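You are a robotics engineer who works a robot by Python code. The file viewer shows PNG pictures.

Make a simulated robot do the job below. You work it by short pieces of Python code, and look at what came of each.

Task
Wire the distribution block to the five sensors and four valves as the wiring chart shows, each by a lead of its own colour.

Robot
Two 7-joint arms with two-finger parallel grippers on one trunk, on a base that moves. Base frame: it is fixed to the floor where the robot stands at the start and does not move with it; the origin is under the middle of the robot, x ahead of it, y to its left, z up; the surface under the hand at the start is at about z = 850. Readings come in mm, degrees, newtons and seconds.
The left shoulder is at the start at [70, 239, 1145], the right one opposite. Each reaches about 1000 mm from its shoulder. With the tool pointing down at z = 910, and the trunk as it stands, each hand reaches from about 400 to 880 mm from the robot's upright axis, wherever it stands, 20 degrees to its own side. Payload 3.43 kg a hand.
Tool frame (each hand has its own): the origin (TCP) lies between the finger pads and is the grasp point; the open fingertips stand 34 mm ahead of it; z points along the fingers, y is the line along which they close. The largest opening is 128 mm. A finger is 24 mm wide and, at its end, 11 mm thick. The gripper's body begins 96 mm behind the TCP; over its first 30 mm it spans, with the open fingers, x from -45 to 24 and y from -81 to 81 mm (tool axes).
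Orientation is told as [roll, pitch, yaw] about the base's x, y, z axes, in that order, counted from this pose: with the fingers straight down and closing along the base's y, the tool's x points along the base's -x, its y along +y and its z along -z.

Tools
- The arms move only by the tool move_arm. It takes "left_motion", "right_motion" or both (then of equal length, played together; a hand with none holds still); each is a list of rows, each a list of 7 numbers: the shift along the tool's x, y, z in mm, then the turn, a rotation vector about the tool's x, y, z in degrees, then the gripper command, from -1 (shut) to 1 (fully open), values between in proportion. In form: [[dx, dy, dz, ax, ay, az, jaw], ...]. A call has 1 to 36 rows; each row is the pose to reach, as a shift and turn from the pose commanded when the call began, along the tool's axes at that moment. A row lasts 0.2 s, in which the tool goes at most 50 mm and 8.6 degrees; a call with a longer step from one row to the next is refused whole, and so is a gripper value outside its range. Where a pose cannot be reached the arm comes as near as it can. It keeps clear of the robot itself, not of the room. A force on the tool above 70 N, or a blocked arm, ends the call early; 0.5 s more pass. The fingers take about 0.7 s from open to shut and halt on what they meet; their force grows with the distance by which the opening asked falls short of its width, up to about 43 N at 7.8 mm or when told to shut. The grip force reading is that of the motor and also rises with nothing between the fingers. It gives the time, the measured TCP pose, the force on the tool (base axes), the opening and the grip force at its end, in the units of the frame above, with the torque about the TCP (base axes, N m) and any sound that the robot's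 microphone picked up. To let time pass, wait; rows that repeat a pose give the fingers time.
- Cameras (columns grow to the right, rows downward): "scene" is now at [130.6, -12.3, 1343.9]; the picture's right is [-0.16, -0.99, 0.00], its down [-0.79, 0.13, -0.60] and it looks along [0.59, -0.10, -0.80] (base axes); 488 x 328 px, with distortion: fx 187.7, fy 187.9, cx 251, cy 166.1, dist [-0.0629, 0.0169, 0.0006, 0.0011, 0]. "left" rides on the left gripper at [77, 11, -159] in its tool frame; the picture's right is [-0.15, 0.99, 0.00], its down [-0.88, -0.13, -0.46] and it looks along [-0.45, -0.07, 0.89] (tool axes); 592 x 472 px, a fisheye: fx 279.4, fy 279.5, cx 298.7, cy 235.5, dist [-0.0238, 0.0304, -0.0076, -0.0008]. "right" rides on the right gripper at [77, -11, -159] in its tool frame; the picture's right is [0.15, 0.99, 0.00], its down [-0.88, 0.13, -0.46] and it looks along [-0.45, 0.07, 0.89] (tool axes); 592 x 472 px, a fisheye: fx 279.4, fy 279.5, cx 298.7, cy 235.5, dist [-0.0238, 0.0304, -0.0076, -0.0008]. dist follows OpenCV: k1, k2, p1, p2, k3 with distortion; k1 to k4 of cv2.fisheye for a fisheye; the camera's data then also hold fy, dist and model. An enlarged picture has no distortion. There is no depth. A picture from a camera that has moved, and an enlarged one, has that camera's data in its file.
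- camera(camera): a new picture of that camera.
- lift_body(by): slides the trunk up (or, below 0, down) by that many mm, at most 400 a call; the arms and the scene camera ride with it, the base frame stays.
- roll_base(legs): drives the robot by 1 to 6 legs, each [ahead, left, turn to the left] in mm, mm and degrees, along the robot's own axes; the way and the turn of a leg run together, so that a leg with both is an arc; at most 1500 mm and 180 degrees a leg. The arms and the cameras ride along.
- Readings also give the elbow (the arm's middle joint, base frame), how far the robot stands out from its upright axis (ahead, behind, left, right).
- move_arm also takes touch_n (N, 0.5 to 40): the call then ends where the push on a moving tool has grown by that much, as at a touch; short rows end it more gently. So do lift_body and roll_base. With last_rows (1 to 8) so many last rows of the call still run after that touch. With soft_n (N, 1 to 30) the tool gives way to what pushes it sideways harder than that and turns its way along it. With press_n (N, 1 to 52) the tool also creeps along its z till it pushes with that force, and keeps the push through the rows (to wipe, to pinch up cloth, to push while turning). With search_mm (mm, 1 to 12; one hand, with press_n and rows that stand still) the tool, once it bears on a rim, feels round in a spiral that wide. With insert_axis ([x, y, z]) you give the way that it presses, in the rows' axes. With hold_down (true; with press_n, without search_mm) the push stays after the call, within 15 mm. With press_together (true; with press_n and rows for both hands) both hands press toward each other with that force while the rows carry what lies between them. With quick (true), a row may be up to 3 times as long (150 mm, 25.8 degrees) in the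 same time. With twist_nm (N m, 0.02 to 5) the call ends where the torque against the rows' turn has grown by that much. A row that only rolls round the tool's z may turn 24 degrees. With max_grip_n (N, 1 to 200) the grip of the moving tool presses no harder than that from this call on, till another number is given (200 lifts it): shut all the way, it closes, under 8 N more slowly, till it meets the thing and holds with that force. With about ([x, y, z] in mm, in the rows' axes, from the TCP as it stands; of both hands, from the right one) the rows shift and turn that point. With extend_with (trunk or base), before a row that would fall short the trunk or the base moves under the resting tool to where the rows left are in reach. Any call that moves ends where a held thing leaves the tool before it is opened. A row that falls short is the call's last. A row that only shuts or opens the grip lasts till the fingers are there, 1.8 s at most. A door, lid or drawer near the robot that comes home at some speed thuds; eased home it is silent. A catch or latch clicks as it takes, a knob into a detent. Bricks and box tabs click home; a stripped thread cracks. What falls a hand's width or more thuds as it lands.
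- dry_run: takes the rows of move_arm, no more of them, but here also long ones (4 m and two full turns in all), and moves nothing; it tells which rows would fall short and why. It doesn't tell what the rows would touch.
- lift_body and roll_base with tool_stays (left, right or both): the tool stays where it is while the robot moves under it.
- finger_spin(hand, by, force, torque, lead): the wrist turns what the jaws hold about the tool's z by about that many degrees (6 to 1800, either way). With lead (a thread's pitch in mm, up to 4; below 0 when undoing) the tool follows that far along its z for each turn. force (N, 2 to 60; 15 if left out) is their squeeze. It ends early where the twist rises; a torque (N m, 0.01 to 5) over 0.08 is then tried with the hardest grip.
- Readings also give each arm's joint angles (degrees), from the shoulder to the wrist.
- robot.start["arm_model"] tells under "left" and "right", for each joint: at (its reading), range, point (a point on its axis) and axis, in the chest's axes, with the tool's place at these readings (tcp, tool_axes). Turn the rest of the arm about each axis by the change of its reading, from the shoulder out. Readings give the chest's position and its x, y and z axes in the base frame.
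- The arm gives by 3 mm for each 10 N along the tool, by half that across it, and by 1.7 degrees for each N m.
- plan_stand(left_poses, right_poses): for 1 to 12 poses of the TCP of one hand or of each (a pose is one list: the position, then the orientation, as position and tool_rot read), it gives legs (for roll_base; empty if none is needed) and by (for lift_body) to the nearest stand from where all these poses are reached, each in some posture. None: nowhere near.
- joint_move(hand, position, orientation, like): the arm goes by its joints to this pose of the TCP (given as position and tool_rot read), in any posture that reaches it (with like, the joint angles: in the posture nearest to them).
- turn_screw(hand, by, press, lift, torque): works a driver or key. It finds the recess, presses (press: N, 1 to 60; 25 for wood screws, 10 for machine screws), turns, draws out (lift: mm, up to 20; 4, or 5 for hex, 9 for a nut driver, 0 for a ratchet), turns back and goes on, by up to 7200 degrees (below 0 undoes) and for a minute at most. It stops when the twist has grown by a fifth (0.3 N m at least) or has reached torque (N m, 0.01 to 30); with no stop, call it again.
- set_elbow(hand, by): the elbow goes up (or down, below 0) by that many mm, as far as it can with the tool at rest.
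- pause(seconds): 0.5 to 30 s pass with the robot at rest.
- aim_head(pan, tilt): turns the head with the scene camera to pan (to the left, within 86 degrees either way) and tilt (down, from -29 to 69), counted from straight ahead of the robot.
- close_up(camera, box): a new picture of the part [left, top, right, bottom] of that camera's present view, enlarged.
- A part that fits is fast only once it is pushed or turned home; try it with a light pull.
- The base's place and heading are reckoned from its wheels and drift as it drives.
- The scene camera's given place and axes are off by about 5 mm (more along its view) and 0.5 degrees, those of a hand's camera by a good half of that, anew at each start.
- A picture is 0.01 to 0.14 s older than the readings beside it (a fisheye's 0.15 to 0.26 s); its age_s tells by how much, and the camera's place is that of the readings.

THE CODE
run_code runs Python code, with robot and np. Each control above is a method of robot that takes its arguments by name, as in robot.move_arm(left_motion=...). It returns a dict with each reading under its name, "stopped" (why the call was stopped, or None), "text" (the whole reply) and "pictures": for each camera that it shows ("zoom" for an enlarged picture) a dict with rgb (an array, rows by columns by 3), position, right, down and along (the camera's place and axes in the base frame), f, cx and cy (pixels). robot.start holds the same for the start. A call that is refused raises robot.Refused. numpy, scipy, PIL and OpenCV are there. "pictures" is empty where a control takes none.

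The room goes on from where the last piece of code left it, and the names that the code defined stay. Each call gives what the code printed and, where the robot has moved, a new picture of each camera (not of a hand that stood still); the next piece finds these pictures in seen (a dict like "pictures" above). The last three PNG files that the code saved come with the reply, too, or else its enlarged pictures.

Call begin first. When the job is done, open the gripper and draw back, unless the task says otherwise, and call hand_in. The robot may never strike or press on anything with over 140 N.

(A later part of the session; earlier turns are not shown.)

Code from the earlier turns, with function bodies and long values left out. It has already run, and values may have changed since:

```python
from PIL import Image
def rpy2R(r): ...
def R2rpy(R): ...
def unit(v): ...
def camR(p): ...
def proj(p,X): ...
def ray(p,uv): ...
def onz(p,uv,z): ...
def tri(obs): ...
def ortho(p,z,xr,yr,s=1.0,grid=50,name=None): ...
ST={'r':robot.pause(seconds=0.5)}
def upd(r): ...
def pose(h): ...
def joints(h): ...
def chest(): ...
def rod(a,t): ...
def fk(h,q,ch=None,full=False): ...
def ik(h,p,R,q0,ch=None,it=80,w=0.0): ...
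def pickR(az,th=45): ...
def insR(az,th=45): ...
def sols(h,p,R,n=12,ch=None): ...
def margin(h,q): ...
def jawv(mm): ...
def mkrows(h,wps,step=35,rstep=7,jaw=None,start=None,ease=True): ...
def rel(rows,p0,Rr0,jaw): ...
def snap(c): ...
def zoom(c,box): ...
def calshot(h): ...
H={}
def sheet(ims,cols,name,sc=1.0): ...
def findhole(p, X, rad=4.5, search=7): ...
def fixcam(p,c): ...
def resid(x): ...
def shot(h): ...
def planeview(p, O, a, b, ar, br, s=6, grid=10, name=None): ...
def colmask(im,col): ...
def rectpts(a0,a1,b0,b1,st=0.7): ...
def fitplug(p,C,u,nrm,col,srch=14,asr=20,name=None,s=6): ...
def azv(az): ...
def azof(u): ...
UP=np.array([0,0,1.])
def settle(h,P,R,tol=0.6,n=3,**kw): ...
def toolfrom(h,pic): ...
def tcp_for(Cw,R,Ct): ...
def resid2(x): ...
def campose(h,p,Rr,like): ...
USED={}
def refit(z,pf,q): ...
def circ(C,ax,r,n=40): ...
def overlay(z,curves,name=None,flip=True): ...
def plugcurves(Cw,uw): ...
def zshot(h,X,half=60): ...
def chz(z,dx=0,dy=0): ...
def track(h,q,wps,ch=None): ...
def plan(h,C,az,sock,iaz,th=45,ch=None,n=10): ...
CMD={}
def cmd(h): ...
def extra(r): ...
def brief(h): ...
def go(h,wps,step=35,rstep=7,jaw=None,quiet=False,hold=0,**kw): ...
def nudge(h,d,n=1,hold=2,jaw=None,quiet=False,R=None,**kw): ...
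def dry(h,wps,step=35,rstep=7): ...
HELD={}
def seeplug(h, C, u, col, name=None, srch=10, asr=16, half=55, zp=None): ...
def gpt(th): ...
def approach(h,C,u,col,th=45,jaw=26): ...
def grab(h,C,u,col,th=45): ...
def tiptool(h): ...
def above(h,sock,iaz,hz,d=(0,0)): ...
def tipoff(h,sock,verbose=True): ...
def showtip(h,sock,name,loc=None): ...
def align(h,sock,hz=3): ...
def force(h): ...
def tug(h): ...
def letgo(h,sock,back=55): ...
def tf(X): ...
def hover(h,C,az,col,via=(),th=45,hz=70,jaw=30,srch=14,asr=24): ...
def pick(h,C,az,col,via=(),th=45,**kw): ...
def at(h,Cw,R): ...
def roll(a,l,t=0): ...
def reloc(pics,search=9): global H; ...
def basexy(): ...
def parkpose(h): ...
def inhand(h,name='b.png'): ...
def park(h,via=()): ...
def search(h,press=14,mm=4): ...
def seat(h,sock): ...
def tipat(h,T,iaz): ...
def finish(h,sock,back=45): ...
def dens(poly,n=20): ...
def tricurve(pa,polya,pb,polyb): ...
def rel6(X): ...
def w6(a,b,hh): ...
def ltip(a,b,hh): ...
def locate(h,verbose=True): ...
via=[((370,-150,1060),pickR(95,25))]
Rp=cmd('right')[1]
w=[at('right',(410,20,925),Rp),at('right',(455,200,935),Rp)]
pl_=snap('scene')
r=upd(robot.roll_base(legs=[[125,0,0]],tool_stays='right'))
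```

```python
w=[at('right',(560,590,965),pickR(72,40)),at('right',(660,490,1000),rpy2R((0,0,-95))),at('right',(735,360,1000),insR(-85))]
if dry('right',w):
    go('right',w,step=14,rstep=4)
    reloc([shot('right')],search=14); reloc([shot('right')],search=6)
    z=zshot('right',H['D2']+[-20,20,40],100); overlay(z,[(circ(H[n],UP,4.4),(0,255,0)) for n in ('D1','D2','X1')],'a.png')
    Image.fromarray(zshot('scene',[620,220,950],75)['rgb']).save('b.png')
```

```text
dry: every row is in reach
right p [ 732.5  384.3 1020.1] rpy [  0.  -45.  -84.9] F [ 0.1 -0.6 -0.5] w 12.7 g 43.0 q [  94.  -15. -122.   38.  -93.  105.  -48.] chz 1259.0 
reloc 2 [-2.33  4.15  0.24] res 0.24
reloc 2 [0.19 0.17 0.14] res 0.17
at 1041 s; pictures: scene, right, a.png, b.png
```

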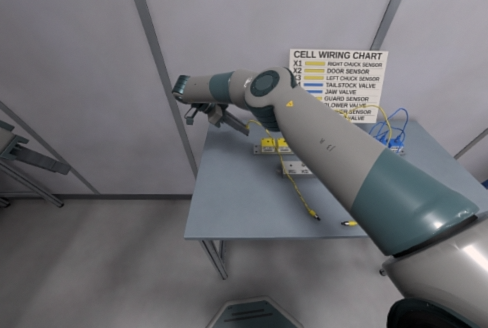

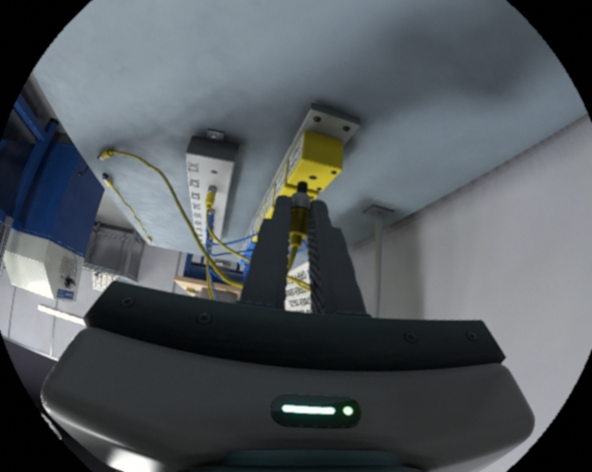

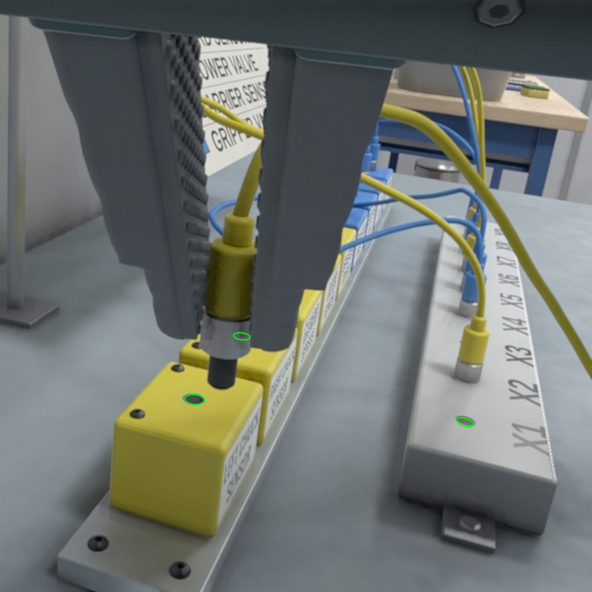

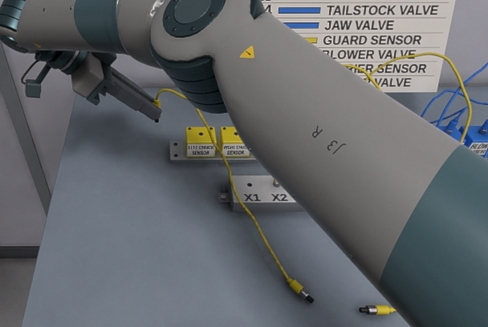

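```python
P1,Ri=above('right','D1',-85,30); P2,_=above('right','D2',-85,24)
w=[(P1+[0,30,5],Ri),(P2,Ri)]
if dry('right',w):
    r=go('right',w,step=10,touch_n=3,hold=1)
    loc=tipoff('right','D2'); print(loc[0]); showtip('right','D2','a.png',loc)
    Image.fromarray(zshot('scene',[660,200,960],70)['rgb']).save('b.png')
```

```text
dry: every row is in reach
right p [749.1 216.  984.5] rpy [ -0.1 -45.  -84.9] F [ 0.7 -0.5  0.5] w 12.7 g 43.3 q [  97.    4. -127.   58.  -96.   96.  -44.] chz 1255.3 
  holes ['D1', 'D2', 'X1'] shift [-2.16 -0.43 -0.43] rot [-0.03  0.07  0.05] res 0.51
[-1.74 -2.3  24.9 ]
at 1049 s; pictures: scene, right, a.png, b.png
```

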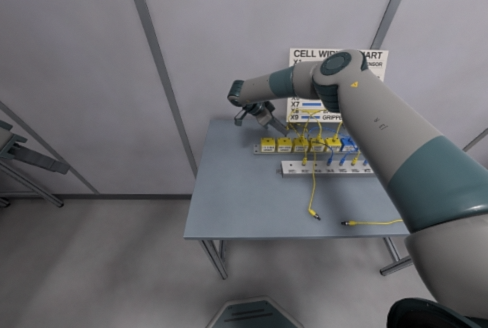

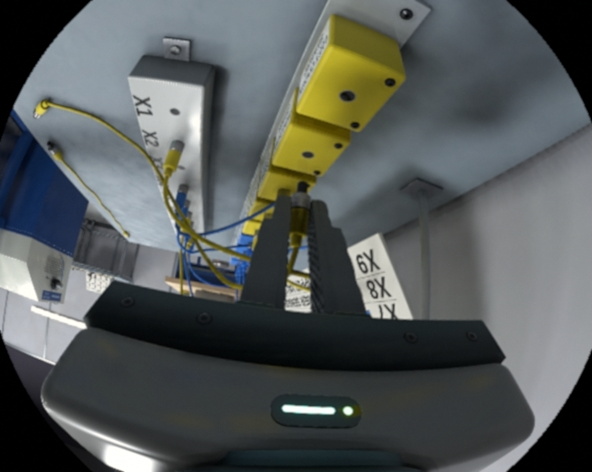

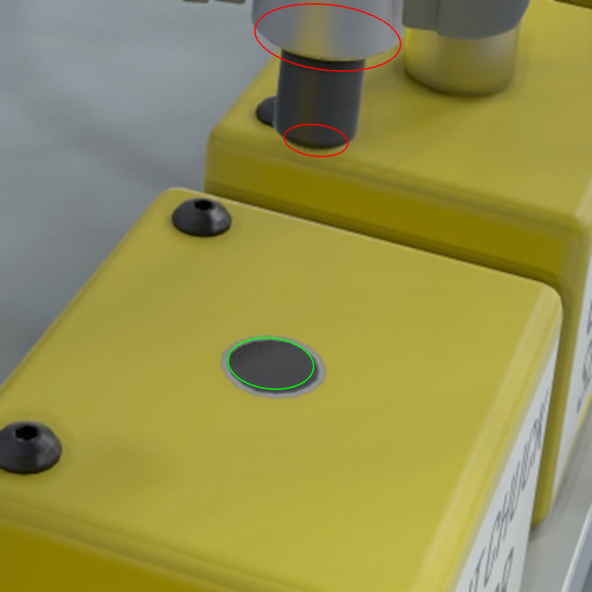

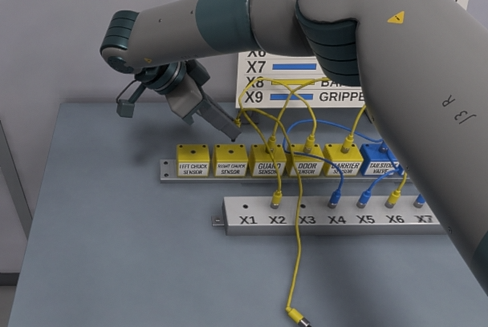

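```python
align('right','D2')
if finish('right','D2'):
    r=nudge('right',[-10,70,50],n=10,hold=0,touch_n=3.0)
    w=[((620,360,1130),insR(-50,75))]
    if not r['stopped'] and dry('right',w): go('right',w,step=20)
    z=zshot('right',[620,150,930],120); overlay(z,[],'c.png')
Image.fromarray(zshot('scene',[600,130,950],70)['rgb']).save('b.png')
```

```text
holes ['D1', 'D2', 'X1'] shift [-2.15 -0.43 -0.42] rot [-0.03  0.06  0.06] res 0.49
  off [-1.74 -2.3  24.9 ]
  holes ['D1', 'X1'] shift [-1.5  -1.9   0.69] rot [ 0.02 -0.05  0.08] res 0.08
  off [ 0.13 -1.6   4.34]
  holes ['D1', 'X1'] shift [-1.08 -3.11 -1.53] rot [ 0.02 -0.01  0.05] res 0.05
  off [0.01 0.82 1.64]
    0 957.1 [-1.6 -1.3  8.6] 
    depth [ 0.52 -0.13 -2.62]
    1 956.0 [-2.  -1.7 12.2] 
    depth [ 0.63  0.04 -2.6 ]
    on the rim
  >> the right tool went since the first touch: [-2.5, -3.6, -11.3] | heard: snap | stopped in row 3 (right hand): it sank and bears again, or is held from two sides; the commanded pose is now the measured one
right p [748.5 216.1 944.9] rpy [  2.2 -44.9 -85.5] F [-0.8 -0.1  2.9] w 12.7 g 43.2 q [  94.    4. -127.   59.  -99.   92.  -41.] chz 1255.3 STOP
  tip [ -0.05  -2.55 -14.26] snapped True
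  pull [-0.2  2.3 -3.3] rise 0.3
right p [743.5 247.2 977.2] rpy [  2.3 -44.3 -85.6] F [-0.2 -0.2 -0.6] w 25.2 g 0.0 q [  96.    2. -126.   60.  -97.   95.  -40.] chz 1255.1 
right p [ 735.   316.9 1026.5] rpy [  2.3 -44.3 -85.6] F [ 0.3 -0.6  0.1] w 25.2 g 0.1 q [  99.   -4. -122.   56.  -93.  101.  -41.] chz 1255.1 
dry: every row is in reach
right p [ 618.7  359.5 1132.6] rpy [  0.3 -14.6 -50.2] F [ 0.8 -0.5  0.5] w 25.2 g 0.1 q [ 111.   18. -103.   96.  -83.   90.  -55.] chz 1255.1
at 1075 s; pictures: scene, right, a.png, c.png, b.png
```

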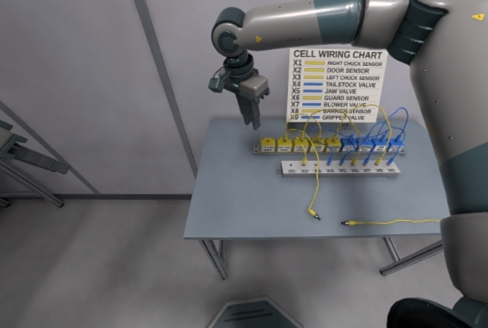

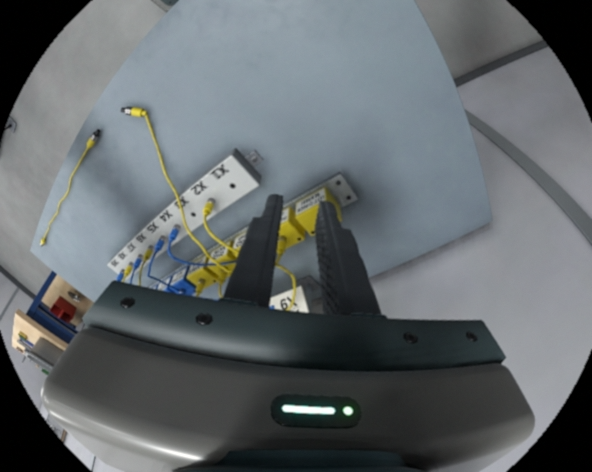

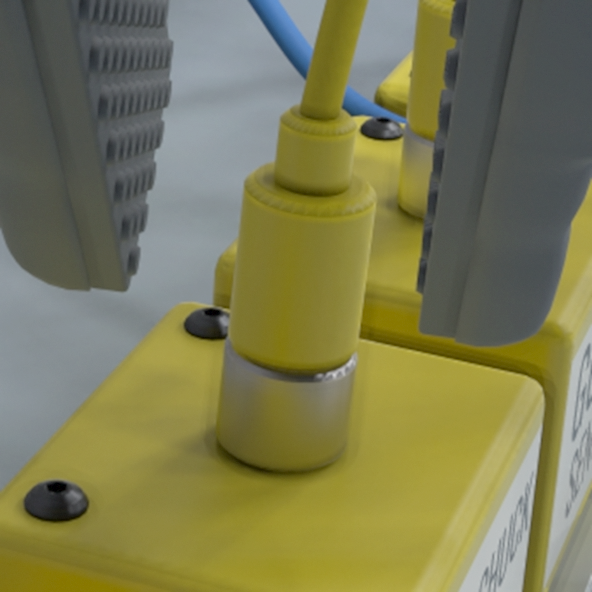

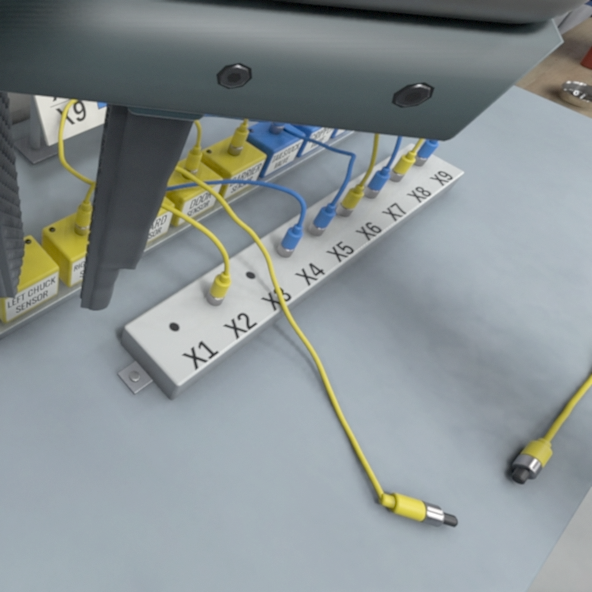

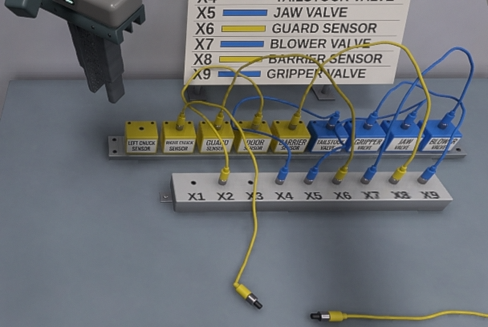

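```python
z=zshot('right',[410,175,860],40); C,u,q=fitplug(z,[410,175,860],azv(-140),UP,'y',srch=20,asr=24); print(C,azof(u),q)
park('right',[((480,300,1150),insR(-30,85)),((430,120,1140),insR(-5,80))])
roll(0,-290)
reloc([shot('left'),shot('right')],search=13)
via=[((450,420,1100),rpy2R((0,0,10))),((430,260,1060),pickR(azof(u)-10,25))]
pick('left',C[:2],azof(u),'y',via,srch=17); print(ST['r']['left_elbow'])
```

```text
[416.75 168.59 860.  ] -147.98782196177524 0.8452445864677429
dry: every row is in reach
right p [ 476.   -50.7 1126.9] rpy [  0.4 -19.9   9.8] F [ 0.2 -0.3  0.4] w 25.2 g 0.0 q [ 109.   87.  -94.  123.  -89.   84. -154.] chz 1256.3 
base [-10.1, 137.1, -0.5] None
reloc 4 [ 0.38 -2.32 -0.1 ] res 0.1
dry: every row is in reach
left p [432.6 177.8 955.4] rpy [ 0.2 45.1 32.1] F [-0.2 -0.2  0.5] w 30.2 g 0.1 q [  86.   31. -105.  102.  -50.   68.  -91.] chz 1254.0 
  plug [418.71 167.36 859.98] -149.2 0.99
  plug [417.94 166.36 860.08] -149.6 0.98
  plug [417.85 165.66 860.05] -149.4 0.97
  >> stopped in row 10 (left hand): the force on the tool changed by as much as was asked; the commanded pose now lies on the row's line, as far along as the tool got
  touch z 883.2 expected 885.0 F [0.7, 0.2, -1.0]
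left p [434.  175.9 883.3] rpy [ 0.1 45.  30.7] F [ 0.1 -1.1  2.6] w 13.2 g 43.0 q [  80.   28. -107.   97.  -54.   67.  -96.] chz 1254.1 
left p [433.  174.8 907.9] rpy [ 0.3 44.8 30.7] F [-0.4 -0.2 -0.5] w 13.2 g 42.9 q [  82.   29. -106.   98.  -53.   68.  -94.] chz 1254.0 
  in hand [-4.19 -0.35 31.2 ] [ 0.71 -0.07  0.71] 0.85
[446.1, 557.1, 1190.2]
at 1095 s; pictures: scene, right, left, a.png, b.png
```

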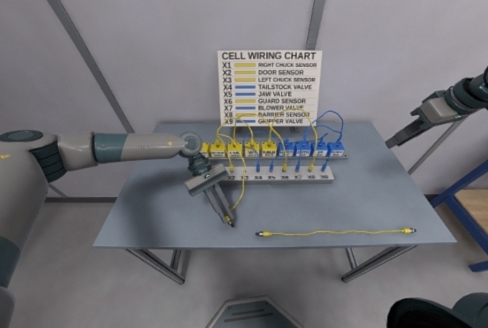

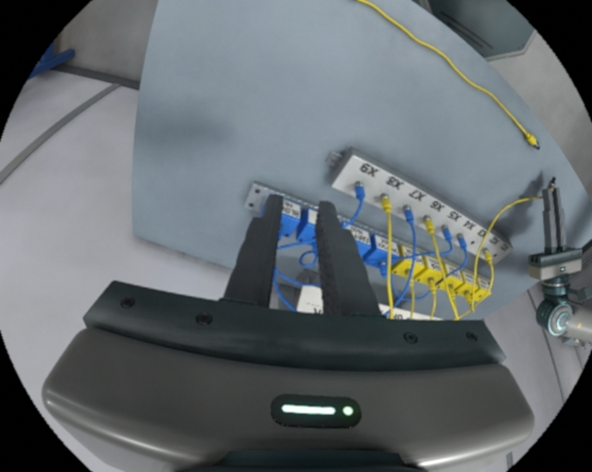

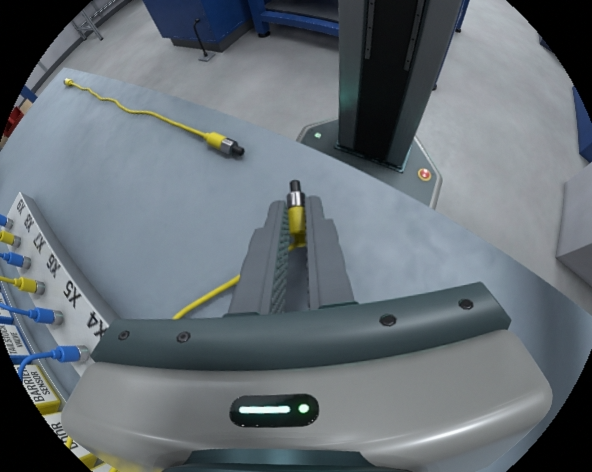

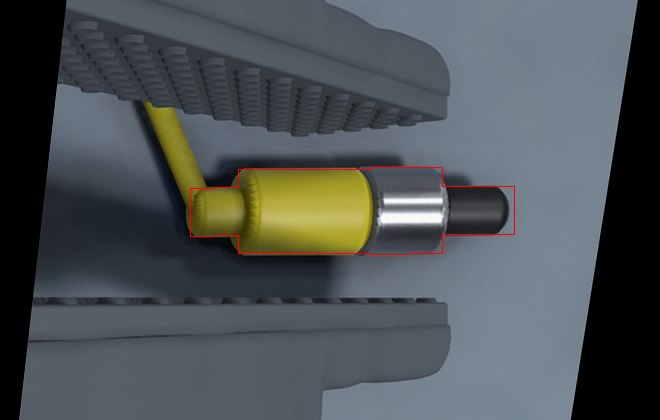

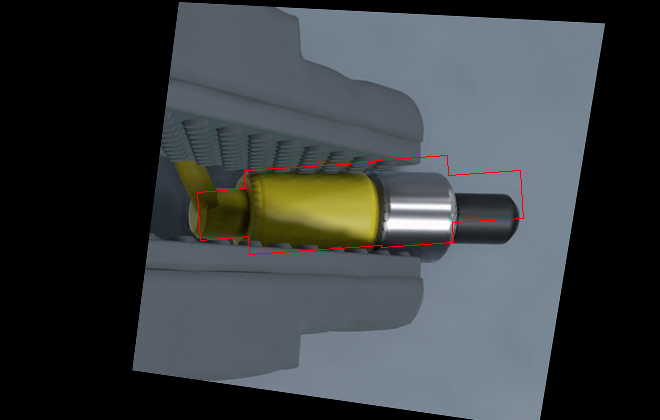

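```python
HELD['left']['C']=np.array([-4.3,1.15,31.1])
Pi,Ri=above('left','X1',-15,30)
w=[at('left',(425,200,1000),pickR(-160,40)),at('left',(450,330,1020),rpy2R((0,20,0))),at('left',(540,455,990),rpy2R((0,-5,-15)))]
w2=[at('left',(570,310,975),insR(-15,52)),(Pi+[-10,10,10],Ri),(Pi,Ri)]
if dry('left',w+w2):
    go('left',w,step=12,rstep=4,touch_n=3)
    Image.fromarray(zshot('right',[640,260,950],60)['rgb'][::-1,::-1]).save('c.png')
    go('left',w2,step=10,rstep=4,touch_n=3,hold=1)
    Image.fromarray(zshot('right',[660,220,950],55)['rgb'][::-1,::-1]).save('b.png')
    loc=tipoff('left','X1'); print(loc[0]); showtip('left','X1','a.png',loc)
```

```text
dry: every row is in reach
left p [ 531.2  456.3 1020.4] rpy [  0.   -5.  -14.8] F [0.5 0.  0. ] w 13.2 g 42.9 q [ 100.   60. -104.  118.  -91.   80. -136.] chz 1257.4 
left p [603.8 196.6 962.2] rpy [ -0.1 -45.1 -14.6] F [-0.6  1.4 -0.4] w 13.2 g 42.7 q [  82.   32. -102.  125. -152.   77.  -90.] chz 1253.9 
  holes ['D1', 'X1'] shift [-0.97 -2.59 -0.23] rot [-0.05 -0.12  0.09] res 0.14
[-0.15 -2.07 28.93]
at 1124 s; pictures: scene, left, c.png, b.png, a.png
```

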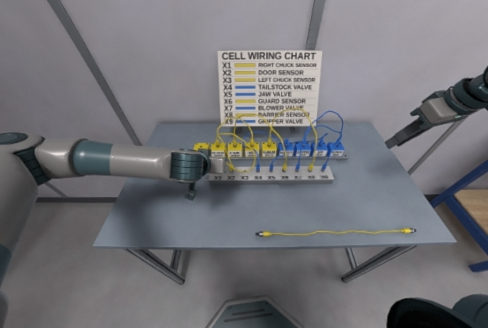

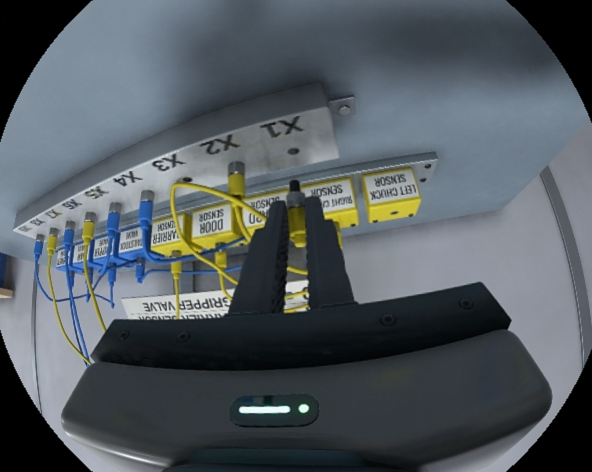

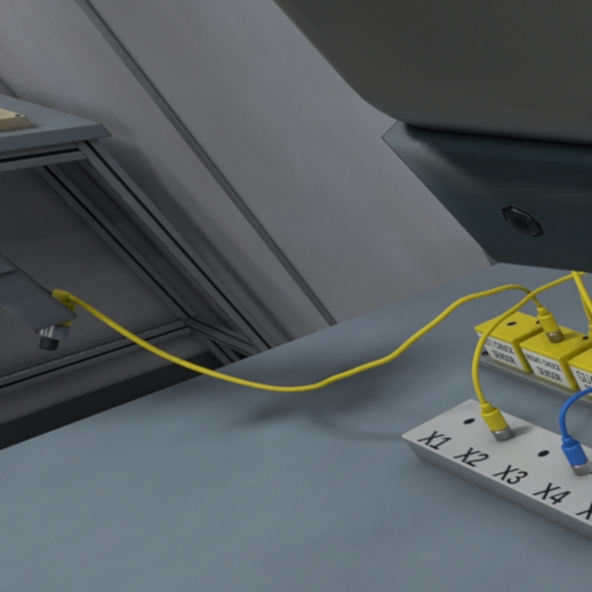

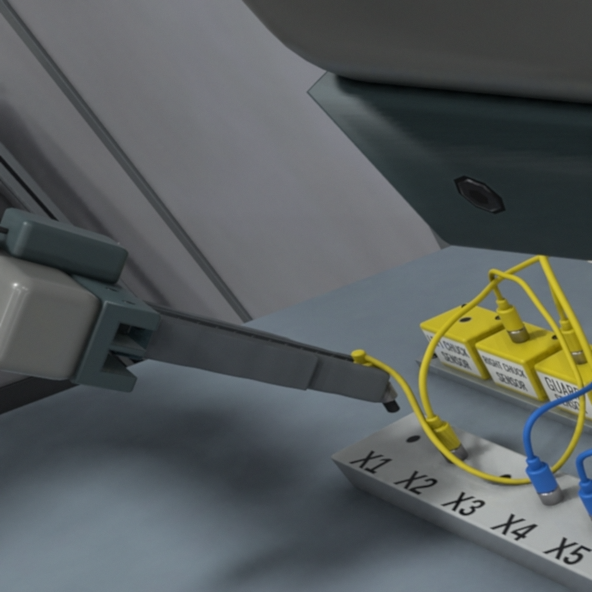

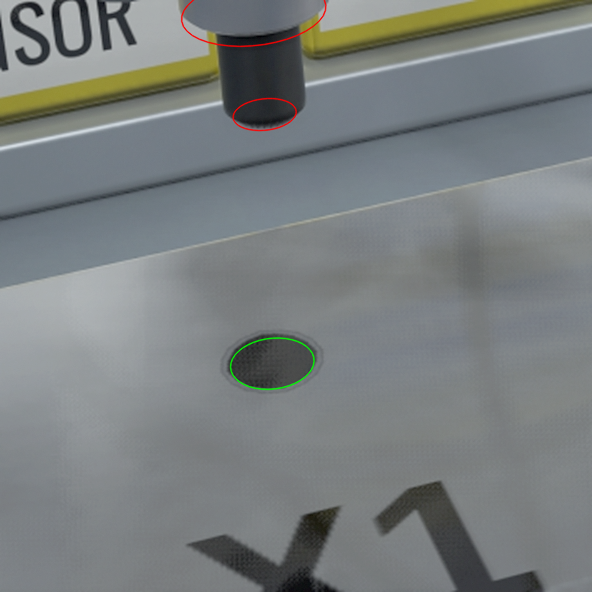

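```python
align('left','X1')
if finish('left','X1',55):
    r=nudge('left',[-10,10,90],n=9,hold=0,touch_n=3.0)
    w=[((560,170,1100),insR(-10,72))]
    if not r['stopped'] and dry('left',w): go('left',w,step=20)
    z=zshot('left',[660,150,910],100); overlay(z,[],'c.png')
Image.fromarray(zshot('right',[630,120,920],40)['rgb'][::-1,::-1]).save('b.png')
```

```text
holes ['D1', 'X1'] shift [-0.96 -2.59 -0.24] rot [-0.05 -0.12  0.1 ] res 0.14
  off [-0.14 -2.08 28.91]
  holes ['X3'] shift [ 0.16 -1.43  2.56] rot [-0.04 -0.02 -0.02] res 0.02
  off [-1.02  1.51  4.62]
  holes ['X3'] shift [-0.81 -0.93  0.01] rot [ 0.   -0.03 -0.  ] res 0.02
  off [0.27 0.36 2.34]
  >> stopped in row 5 (left hand): the force on the tool changed by as much as was asked; the commanded pose now lies on the row's line, as far along as the tool got
    0 931.5 [-0.8  1.9  2.3] 
    1 929.2 [-1.6  3.1  3.7] 
    2 927.6 [-1.1  1.1  3.8] 
    3 926.4 [-1.9  3.8  5.6] 
    4 925.6 [-1.6  3.2  7.8] 
    5 925.4 [-2.5  2.5  9.4] 
  >> heard: snap
    6 920.8 [-2.4  3.2  8.1] snap
    7 920.9 [-1.8  3.4  8.2] snap
    8 920.7 [-2.8  4.8 14.3] snap
  tip [ -0.51   1.77 -11.41] snapped True
  pull [-0.2  2.2 -4. ] rise 1.2
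left p [565.8 206.  958.4] rpy [ -0.1 -44.9 -14.9] F [-0.4  0.  -0.6] w 25.3 g 0.1 q [  80.   33. -102.  131. -154.   81.  -88.] chz 1255.1 
left p [ 556.5  216.8 1049.5] rpy [  0.  -44.9 -14.9] F [-0.1  0.5 -0.6] w 25.3 g 0.1 q [  89.   36.  -96.  137. -141.   85.  -89.] chz 1255.0 
dry: every row is in reach
left p [ 560.3  170.5 1099.6] rpy [ -0.1 -17.8 -10.1] F [-0.7  0.8 -1.1] w 25.3 g 0.1 q [ 99.  25. -89. 116. -98.  88. -98.] chz 1254.6
at 1149 s; pictures: scene, left, a.png, c.png, b.png
```

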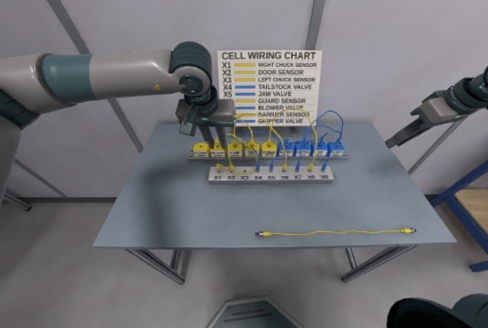

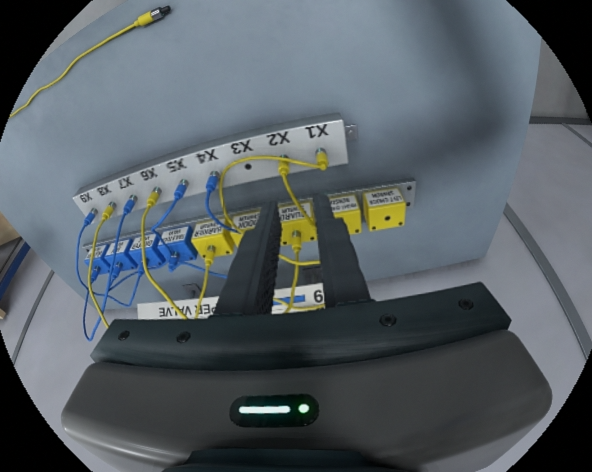

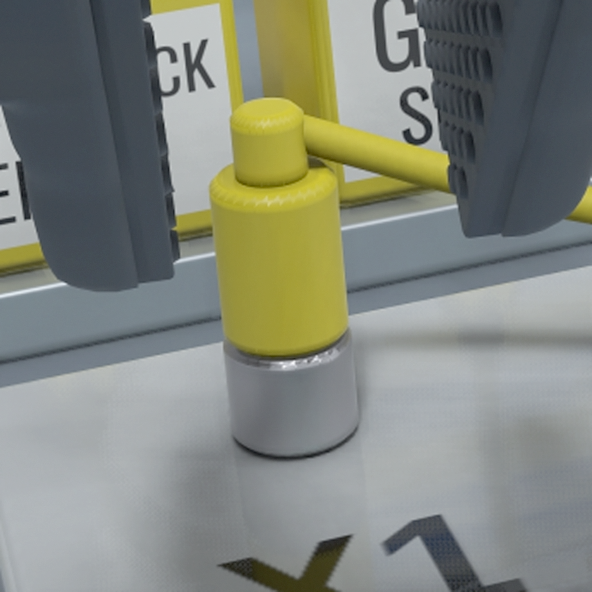

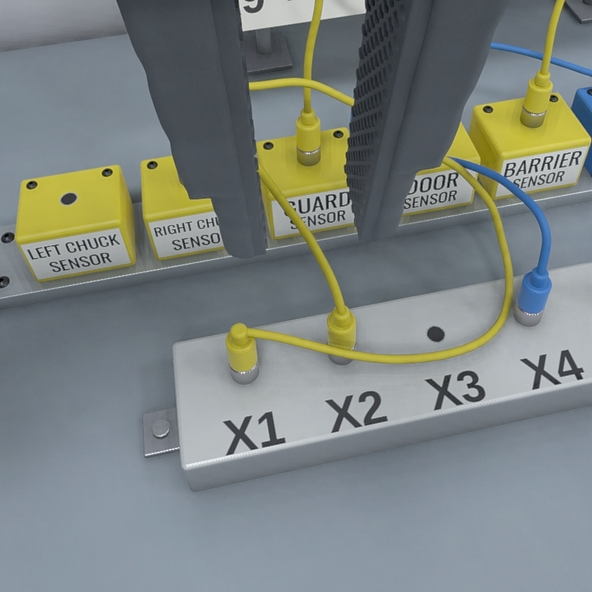

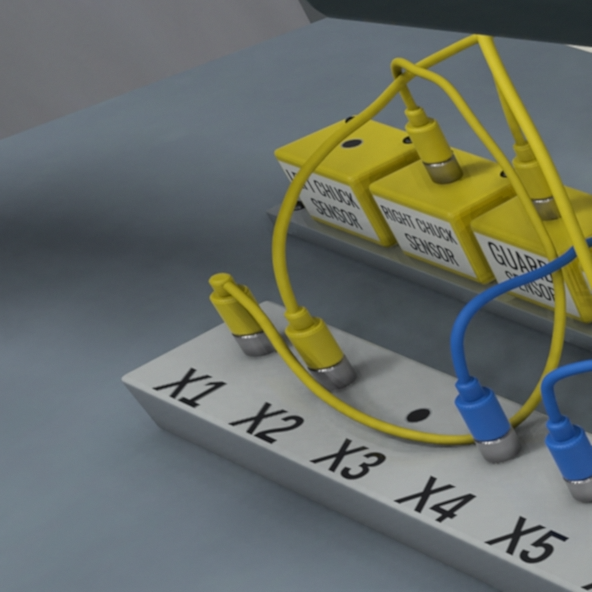

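```python
park('left',[((500,330,1130),insR(-15,72))])
roll(-125,-30)
ortho(snap('scene'),860,(250,800),(-620,560),1.0,name='c.png')
via=[((340,-150,1130),rpy2R((0,0,-20))),((360,-30,1060),pickR(95,25))]
pick('right',(362,45),83,'y',via); print(ST['r']['right_elbow'])
```

```text
dry: every row is in reach
left p [ 492.   589.8 1128.8] rpy [ -0.2 -19.9 -20.1] F [ 0.2 -1.6 -1.1] w 25.3 g 0.0 q [  97.   84.  -81.  122.  -87.   84. -162.] chz 1253.9 
base [-135.5, 105.7, -0.3] None
dry: every row is in reach
right p [360.2  28.5 954.8] rpy [  0.1  45.1 -97. ] F [-0.4  0.3  0.1] w 29.8 g 0.0 q [ 77.  51. -98. 124. -96.  36. -15.] chz 1258.3 
  plug [363.18  46.61 859.94] 83.1 1.01
  plug [363.16  47.98 859.98] 83.0 0.99
  plug [363.21  47.33 859.97] 82.9 0.95
  touch z 881.4 expected 885.0 F [0.6, 0.6, 1.6]
right p [362.4  29.9 881.4] rpy [  0.1  45.3 -97.1] F [ 0.6 -0.3  2.6] w 12.9 g 43.0 q [  70.   49. -100.  118. -100.   31.  -19.] chz 1260.5 
right p [360.8  30.4 906.6] rpy [ -0.1  45.  -97. ] F [0.3 0.9 0.2] w 12.9 g 42.9 q [  72.   50.  -99.  120. -100.   33.  -17.] chz 1260.4 
  in hand [-4.26 -0.31 31.13] [ 0.71 -0.    0.71] 0.94
[218.1, -440.6, 1161.3]
at 1170 s; pictures: scene, right, left, c.png, a.png, b.png
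```

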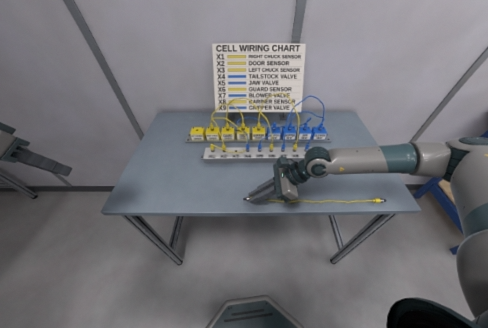

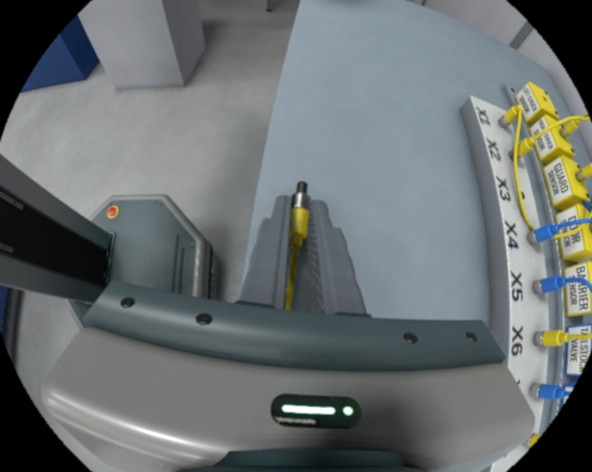

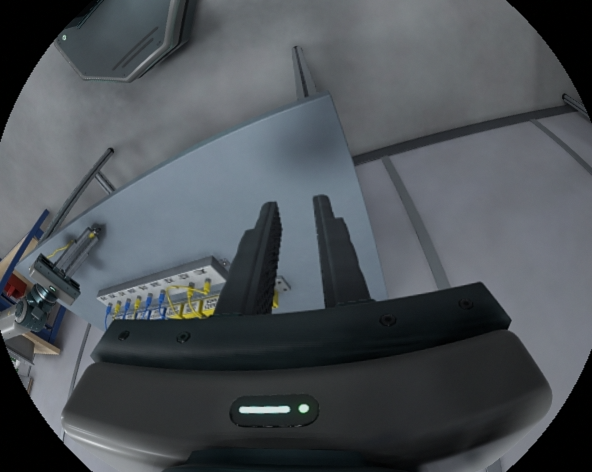

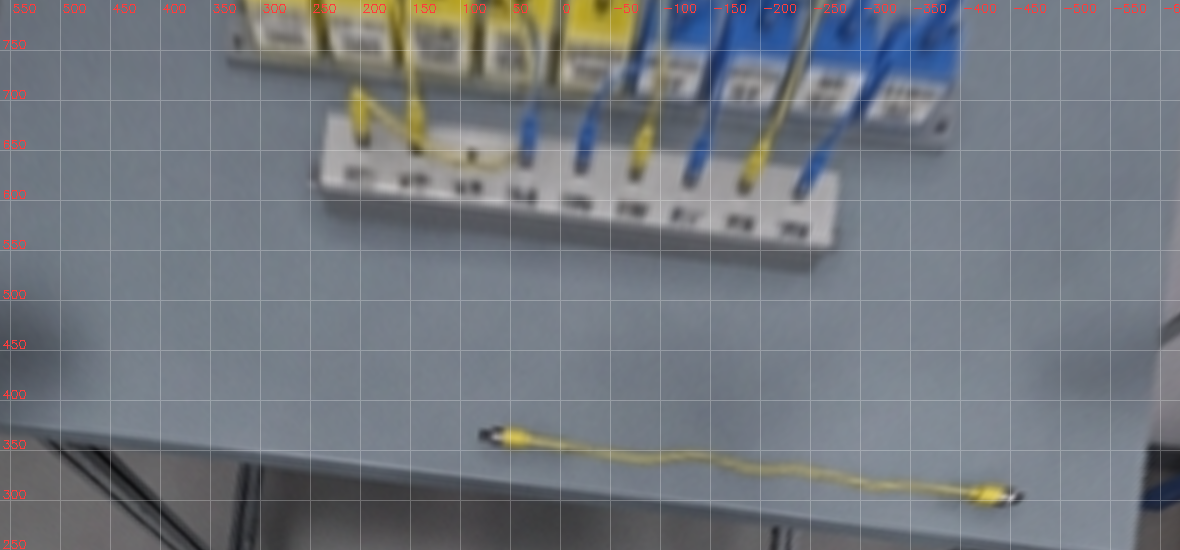

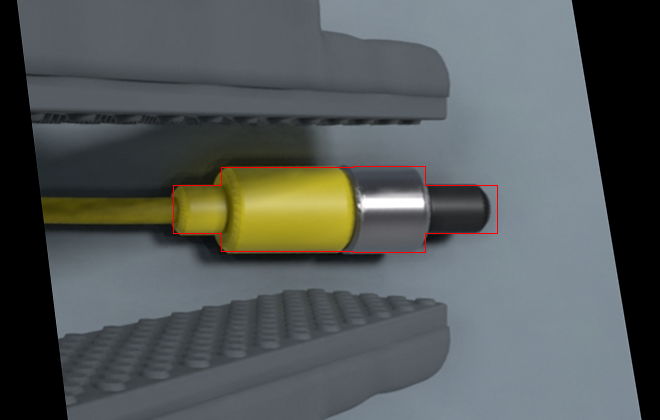

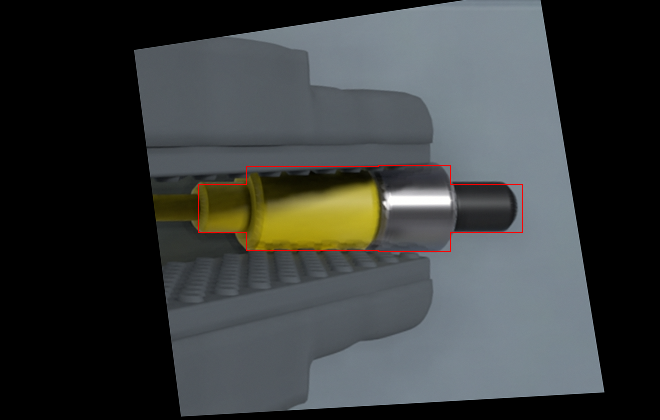

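```python
Rp=cmd('right')[1]
w=[at('right',(420,130,925),Rp),at('right',(490,300,935),Rp)]
if dry('right',w):
    go('right',w,step=14)
    r=upd(robot.roll_base(legs=[[128,0,0]],tool_stays='right')); extra(r); CMD.clear(); brief('right')
    roll(0,345); brief('right')
    ortho(snap('scene'),860,(250,850),(-300,750),1.0,name='b.png')
```

```text
dry: every row is in reach
right p [489.4 280.7 960.1] rpy [ -0.1  45.  -97. ] F [-0.4 -0.8 -0.2] w 12.9 g 43.2 q [ 78.  13. -93.  88. -92.  39. -12.] chz 1261.5 
right p [489.1 280.8 960.2] rpy [ -0.1  45.  -97. ] F [ 0.7  0.2 -1.4] w 12.9 g 43.6 q [  77.   16.  -96.  112. -119.   43.   19.] chz 1258.7 
base [-10.2, 443.7, -0.2] None
right p [486.8 620.3 960.8] rpy [ -0.1  45.  -96.7] F [ 0.   0.4 -0.3] w 12.9 g 43.0 q [  77.   16.  -96.  112. -119.   43.   19.] chz 1258.5
at 1181 s; pictures: scene, right, left, b.png
```

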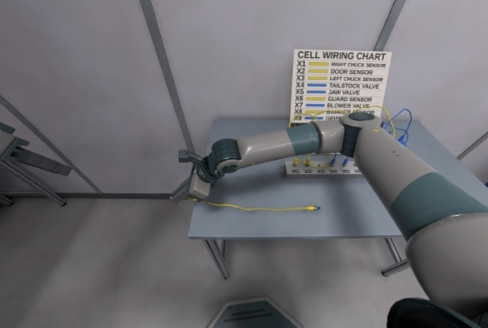

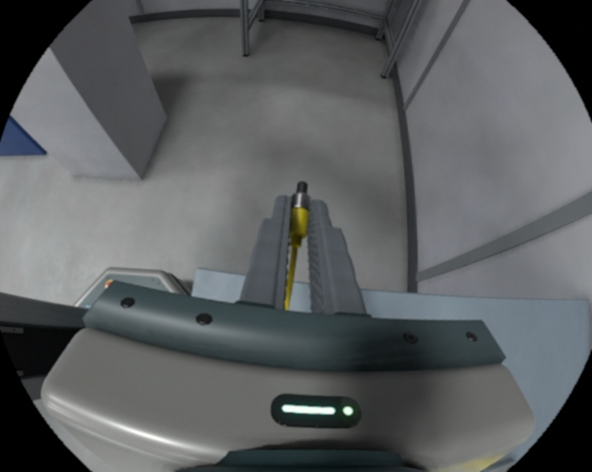

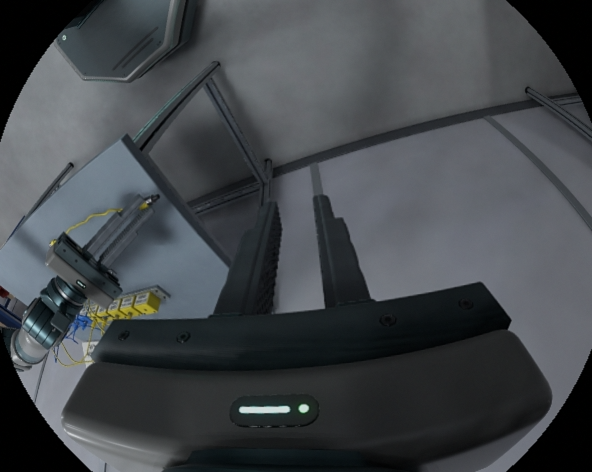

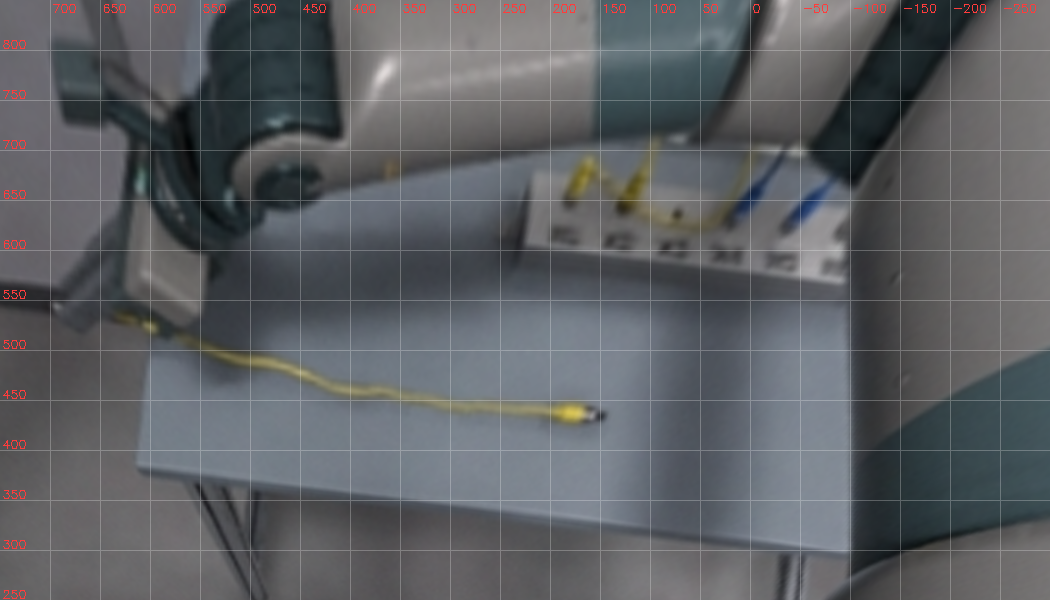

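```python
import inspect
print(HELD, USED, H['D1'], H['X3'])
w=[at('right',(560,590,965),pickR(72,40)),at('right',(660,490,1000),rpy2R((0,0,-95))),at('right',(735,360,1000),insR(-85))]
print(dry('right',w))
p=robot.camera(camera='scene')['pictures']['scene']
from PIL import Image
Image.fromarray(p['rgb']).resize((1464,984),Image.LANCZOS).save('s.png')
```

```text
{'right': {'col': 'y', 'th': 45, 'C': array([-4.26, -0.61, 31.13]), 'u': array([0.71, 0.  , 0.71]), 'n': array([ 0.71,  0.  , -0.71])}, 'left': {'col': 'y', 'th': 45, 'C': array([-4.3 ,  1.15, 31.1 ]), 'u': array([0.71, 0.  , 0.71]), 'n': array([ 0.71,  0.  , -0.71])}} {'X7': 'b', 'D9': 'b', 'X5': 'b', 'D8': 'b', 'X9': 'b', 'D7': 'b', 'X4': 'b', 'D6': 'b', 'X8': 'y', 'D5': 'y', 'D4': 'y', 'X2': 'y', 'X6': 'y', 'D3': 'y', 'D2': 'y', 'X1': 'y'} [759.82 261.57 907.  ] [615.72  85.53 881.  ]
dry: every row is in reach
True
at 1181 s; pictures: scene, s.png
```

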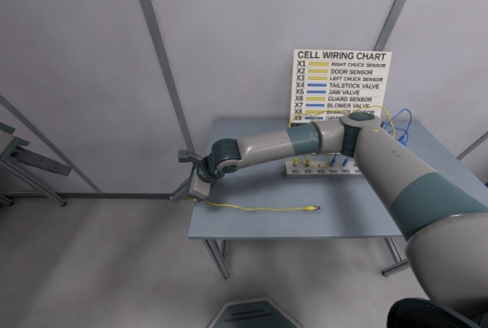

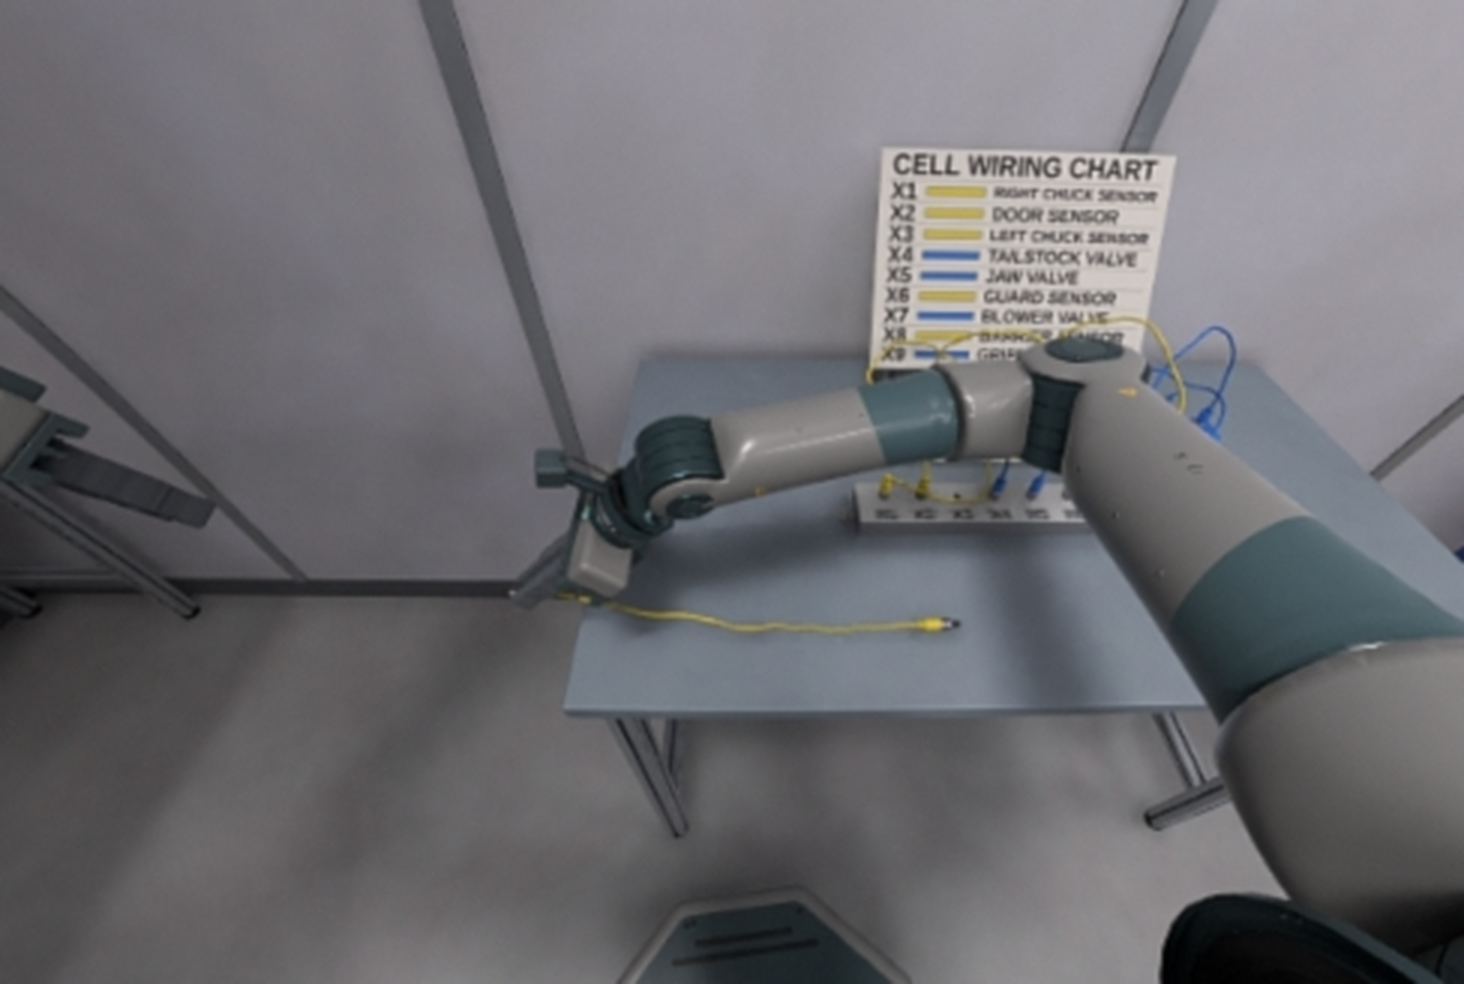

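```python
r=go('right',w,step=14,rstep=4)
p=robot.camera(camera='scene')['pictures']['scene']
Image.fromarray(p['rgb']).resize((1464,984),Image.LANCZOS).save('s.png')
```

```text
right p [ 732.4  382.7 1020.1] rpy [ -0.2 -45.1 -85.1] F [ 0.2 -0.5  0.7] w 12.9 g 43.0 q [  94.  -13. -121.   40.  -95.  105.  -47.] chz 1262.7
at 1188 s; pictures: scene, right, s.png
```

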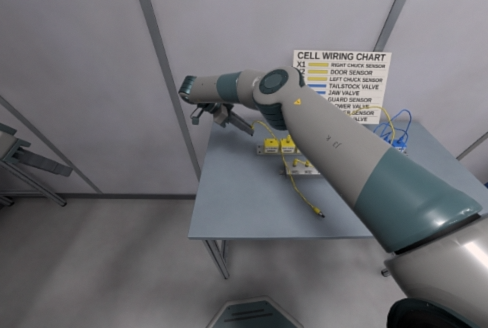

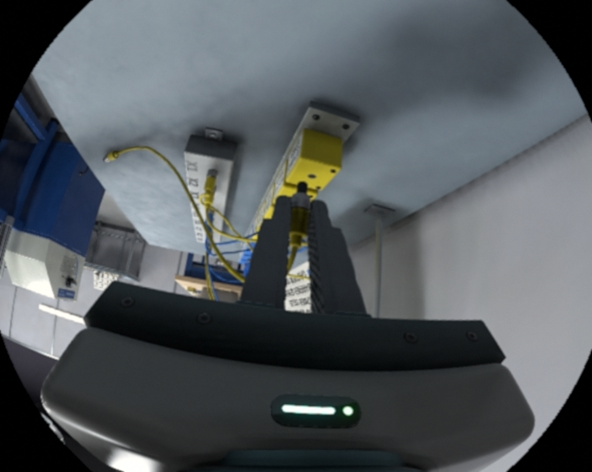

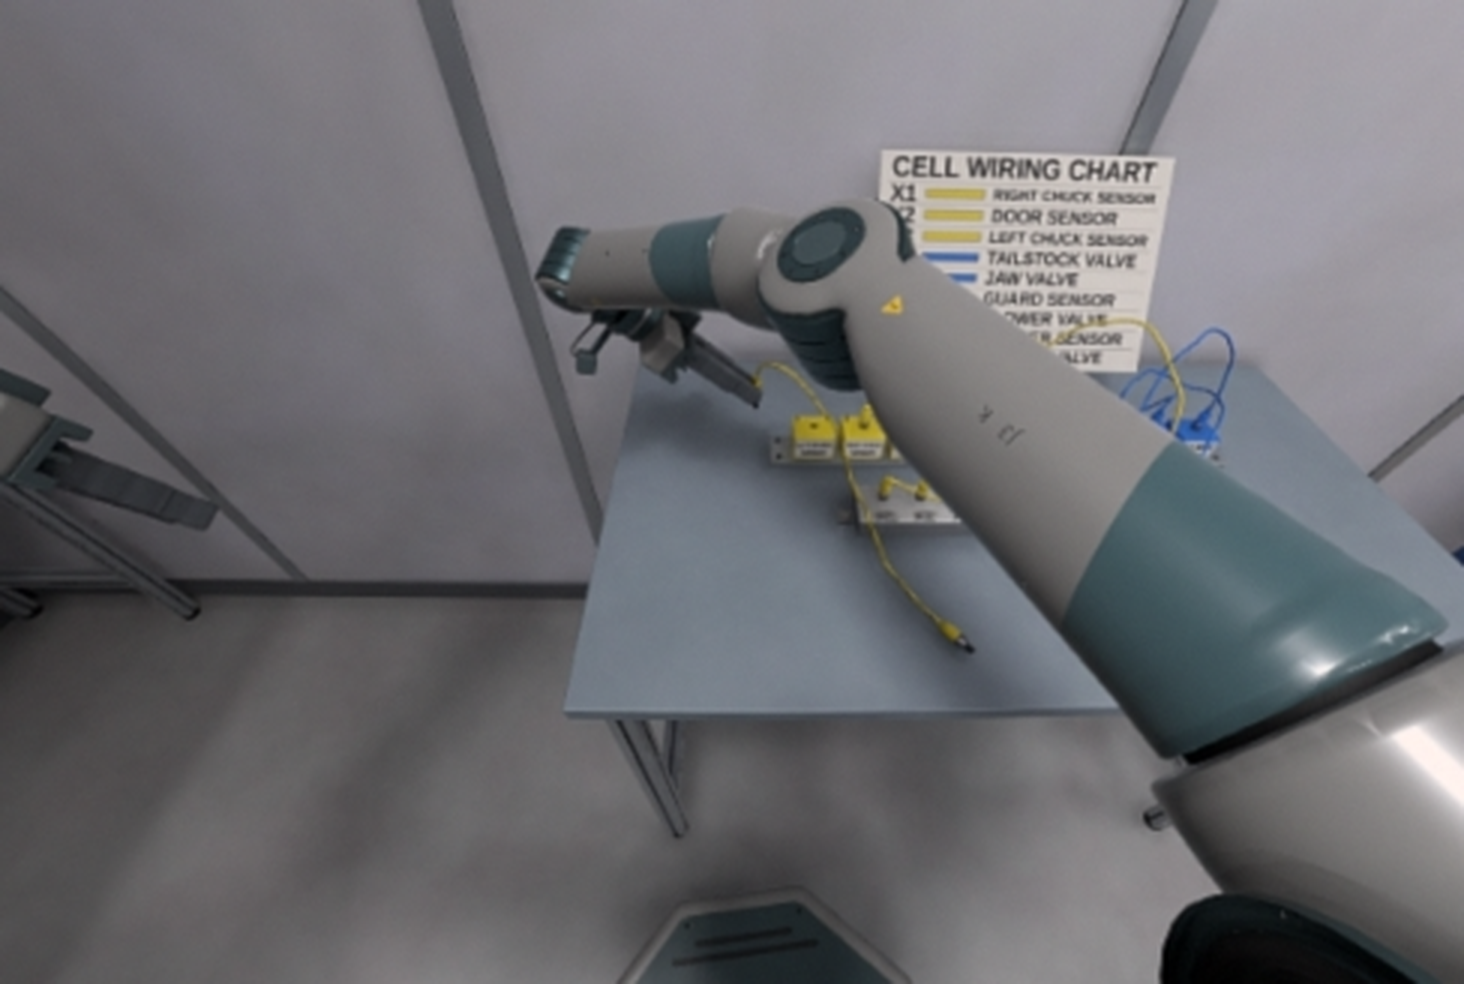

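```python
pf=shot('right')
print(proj(pf,H['D1']), findhole(pf,H['D1'],search=14))
z=zshot('right',H['D1'],70); overlay(z,[],'a.png'); print(proj(z,H['D1']))
```

```text
[313.58 176.06] (array([311.45, 175.86]), array([757.31, 261.09, 907.  ]), np.float64(60.25))
[287.04 323.34]
at 1188 s; pictures: a.png
```

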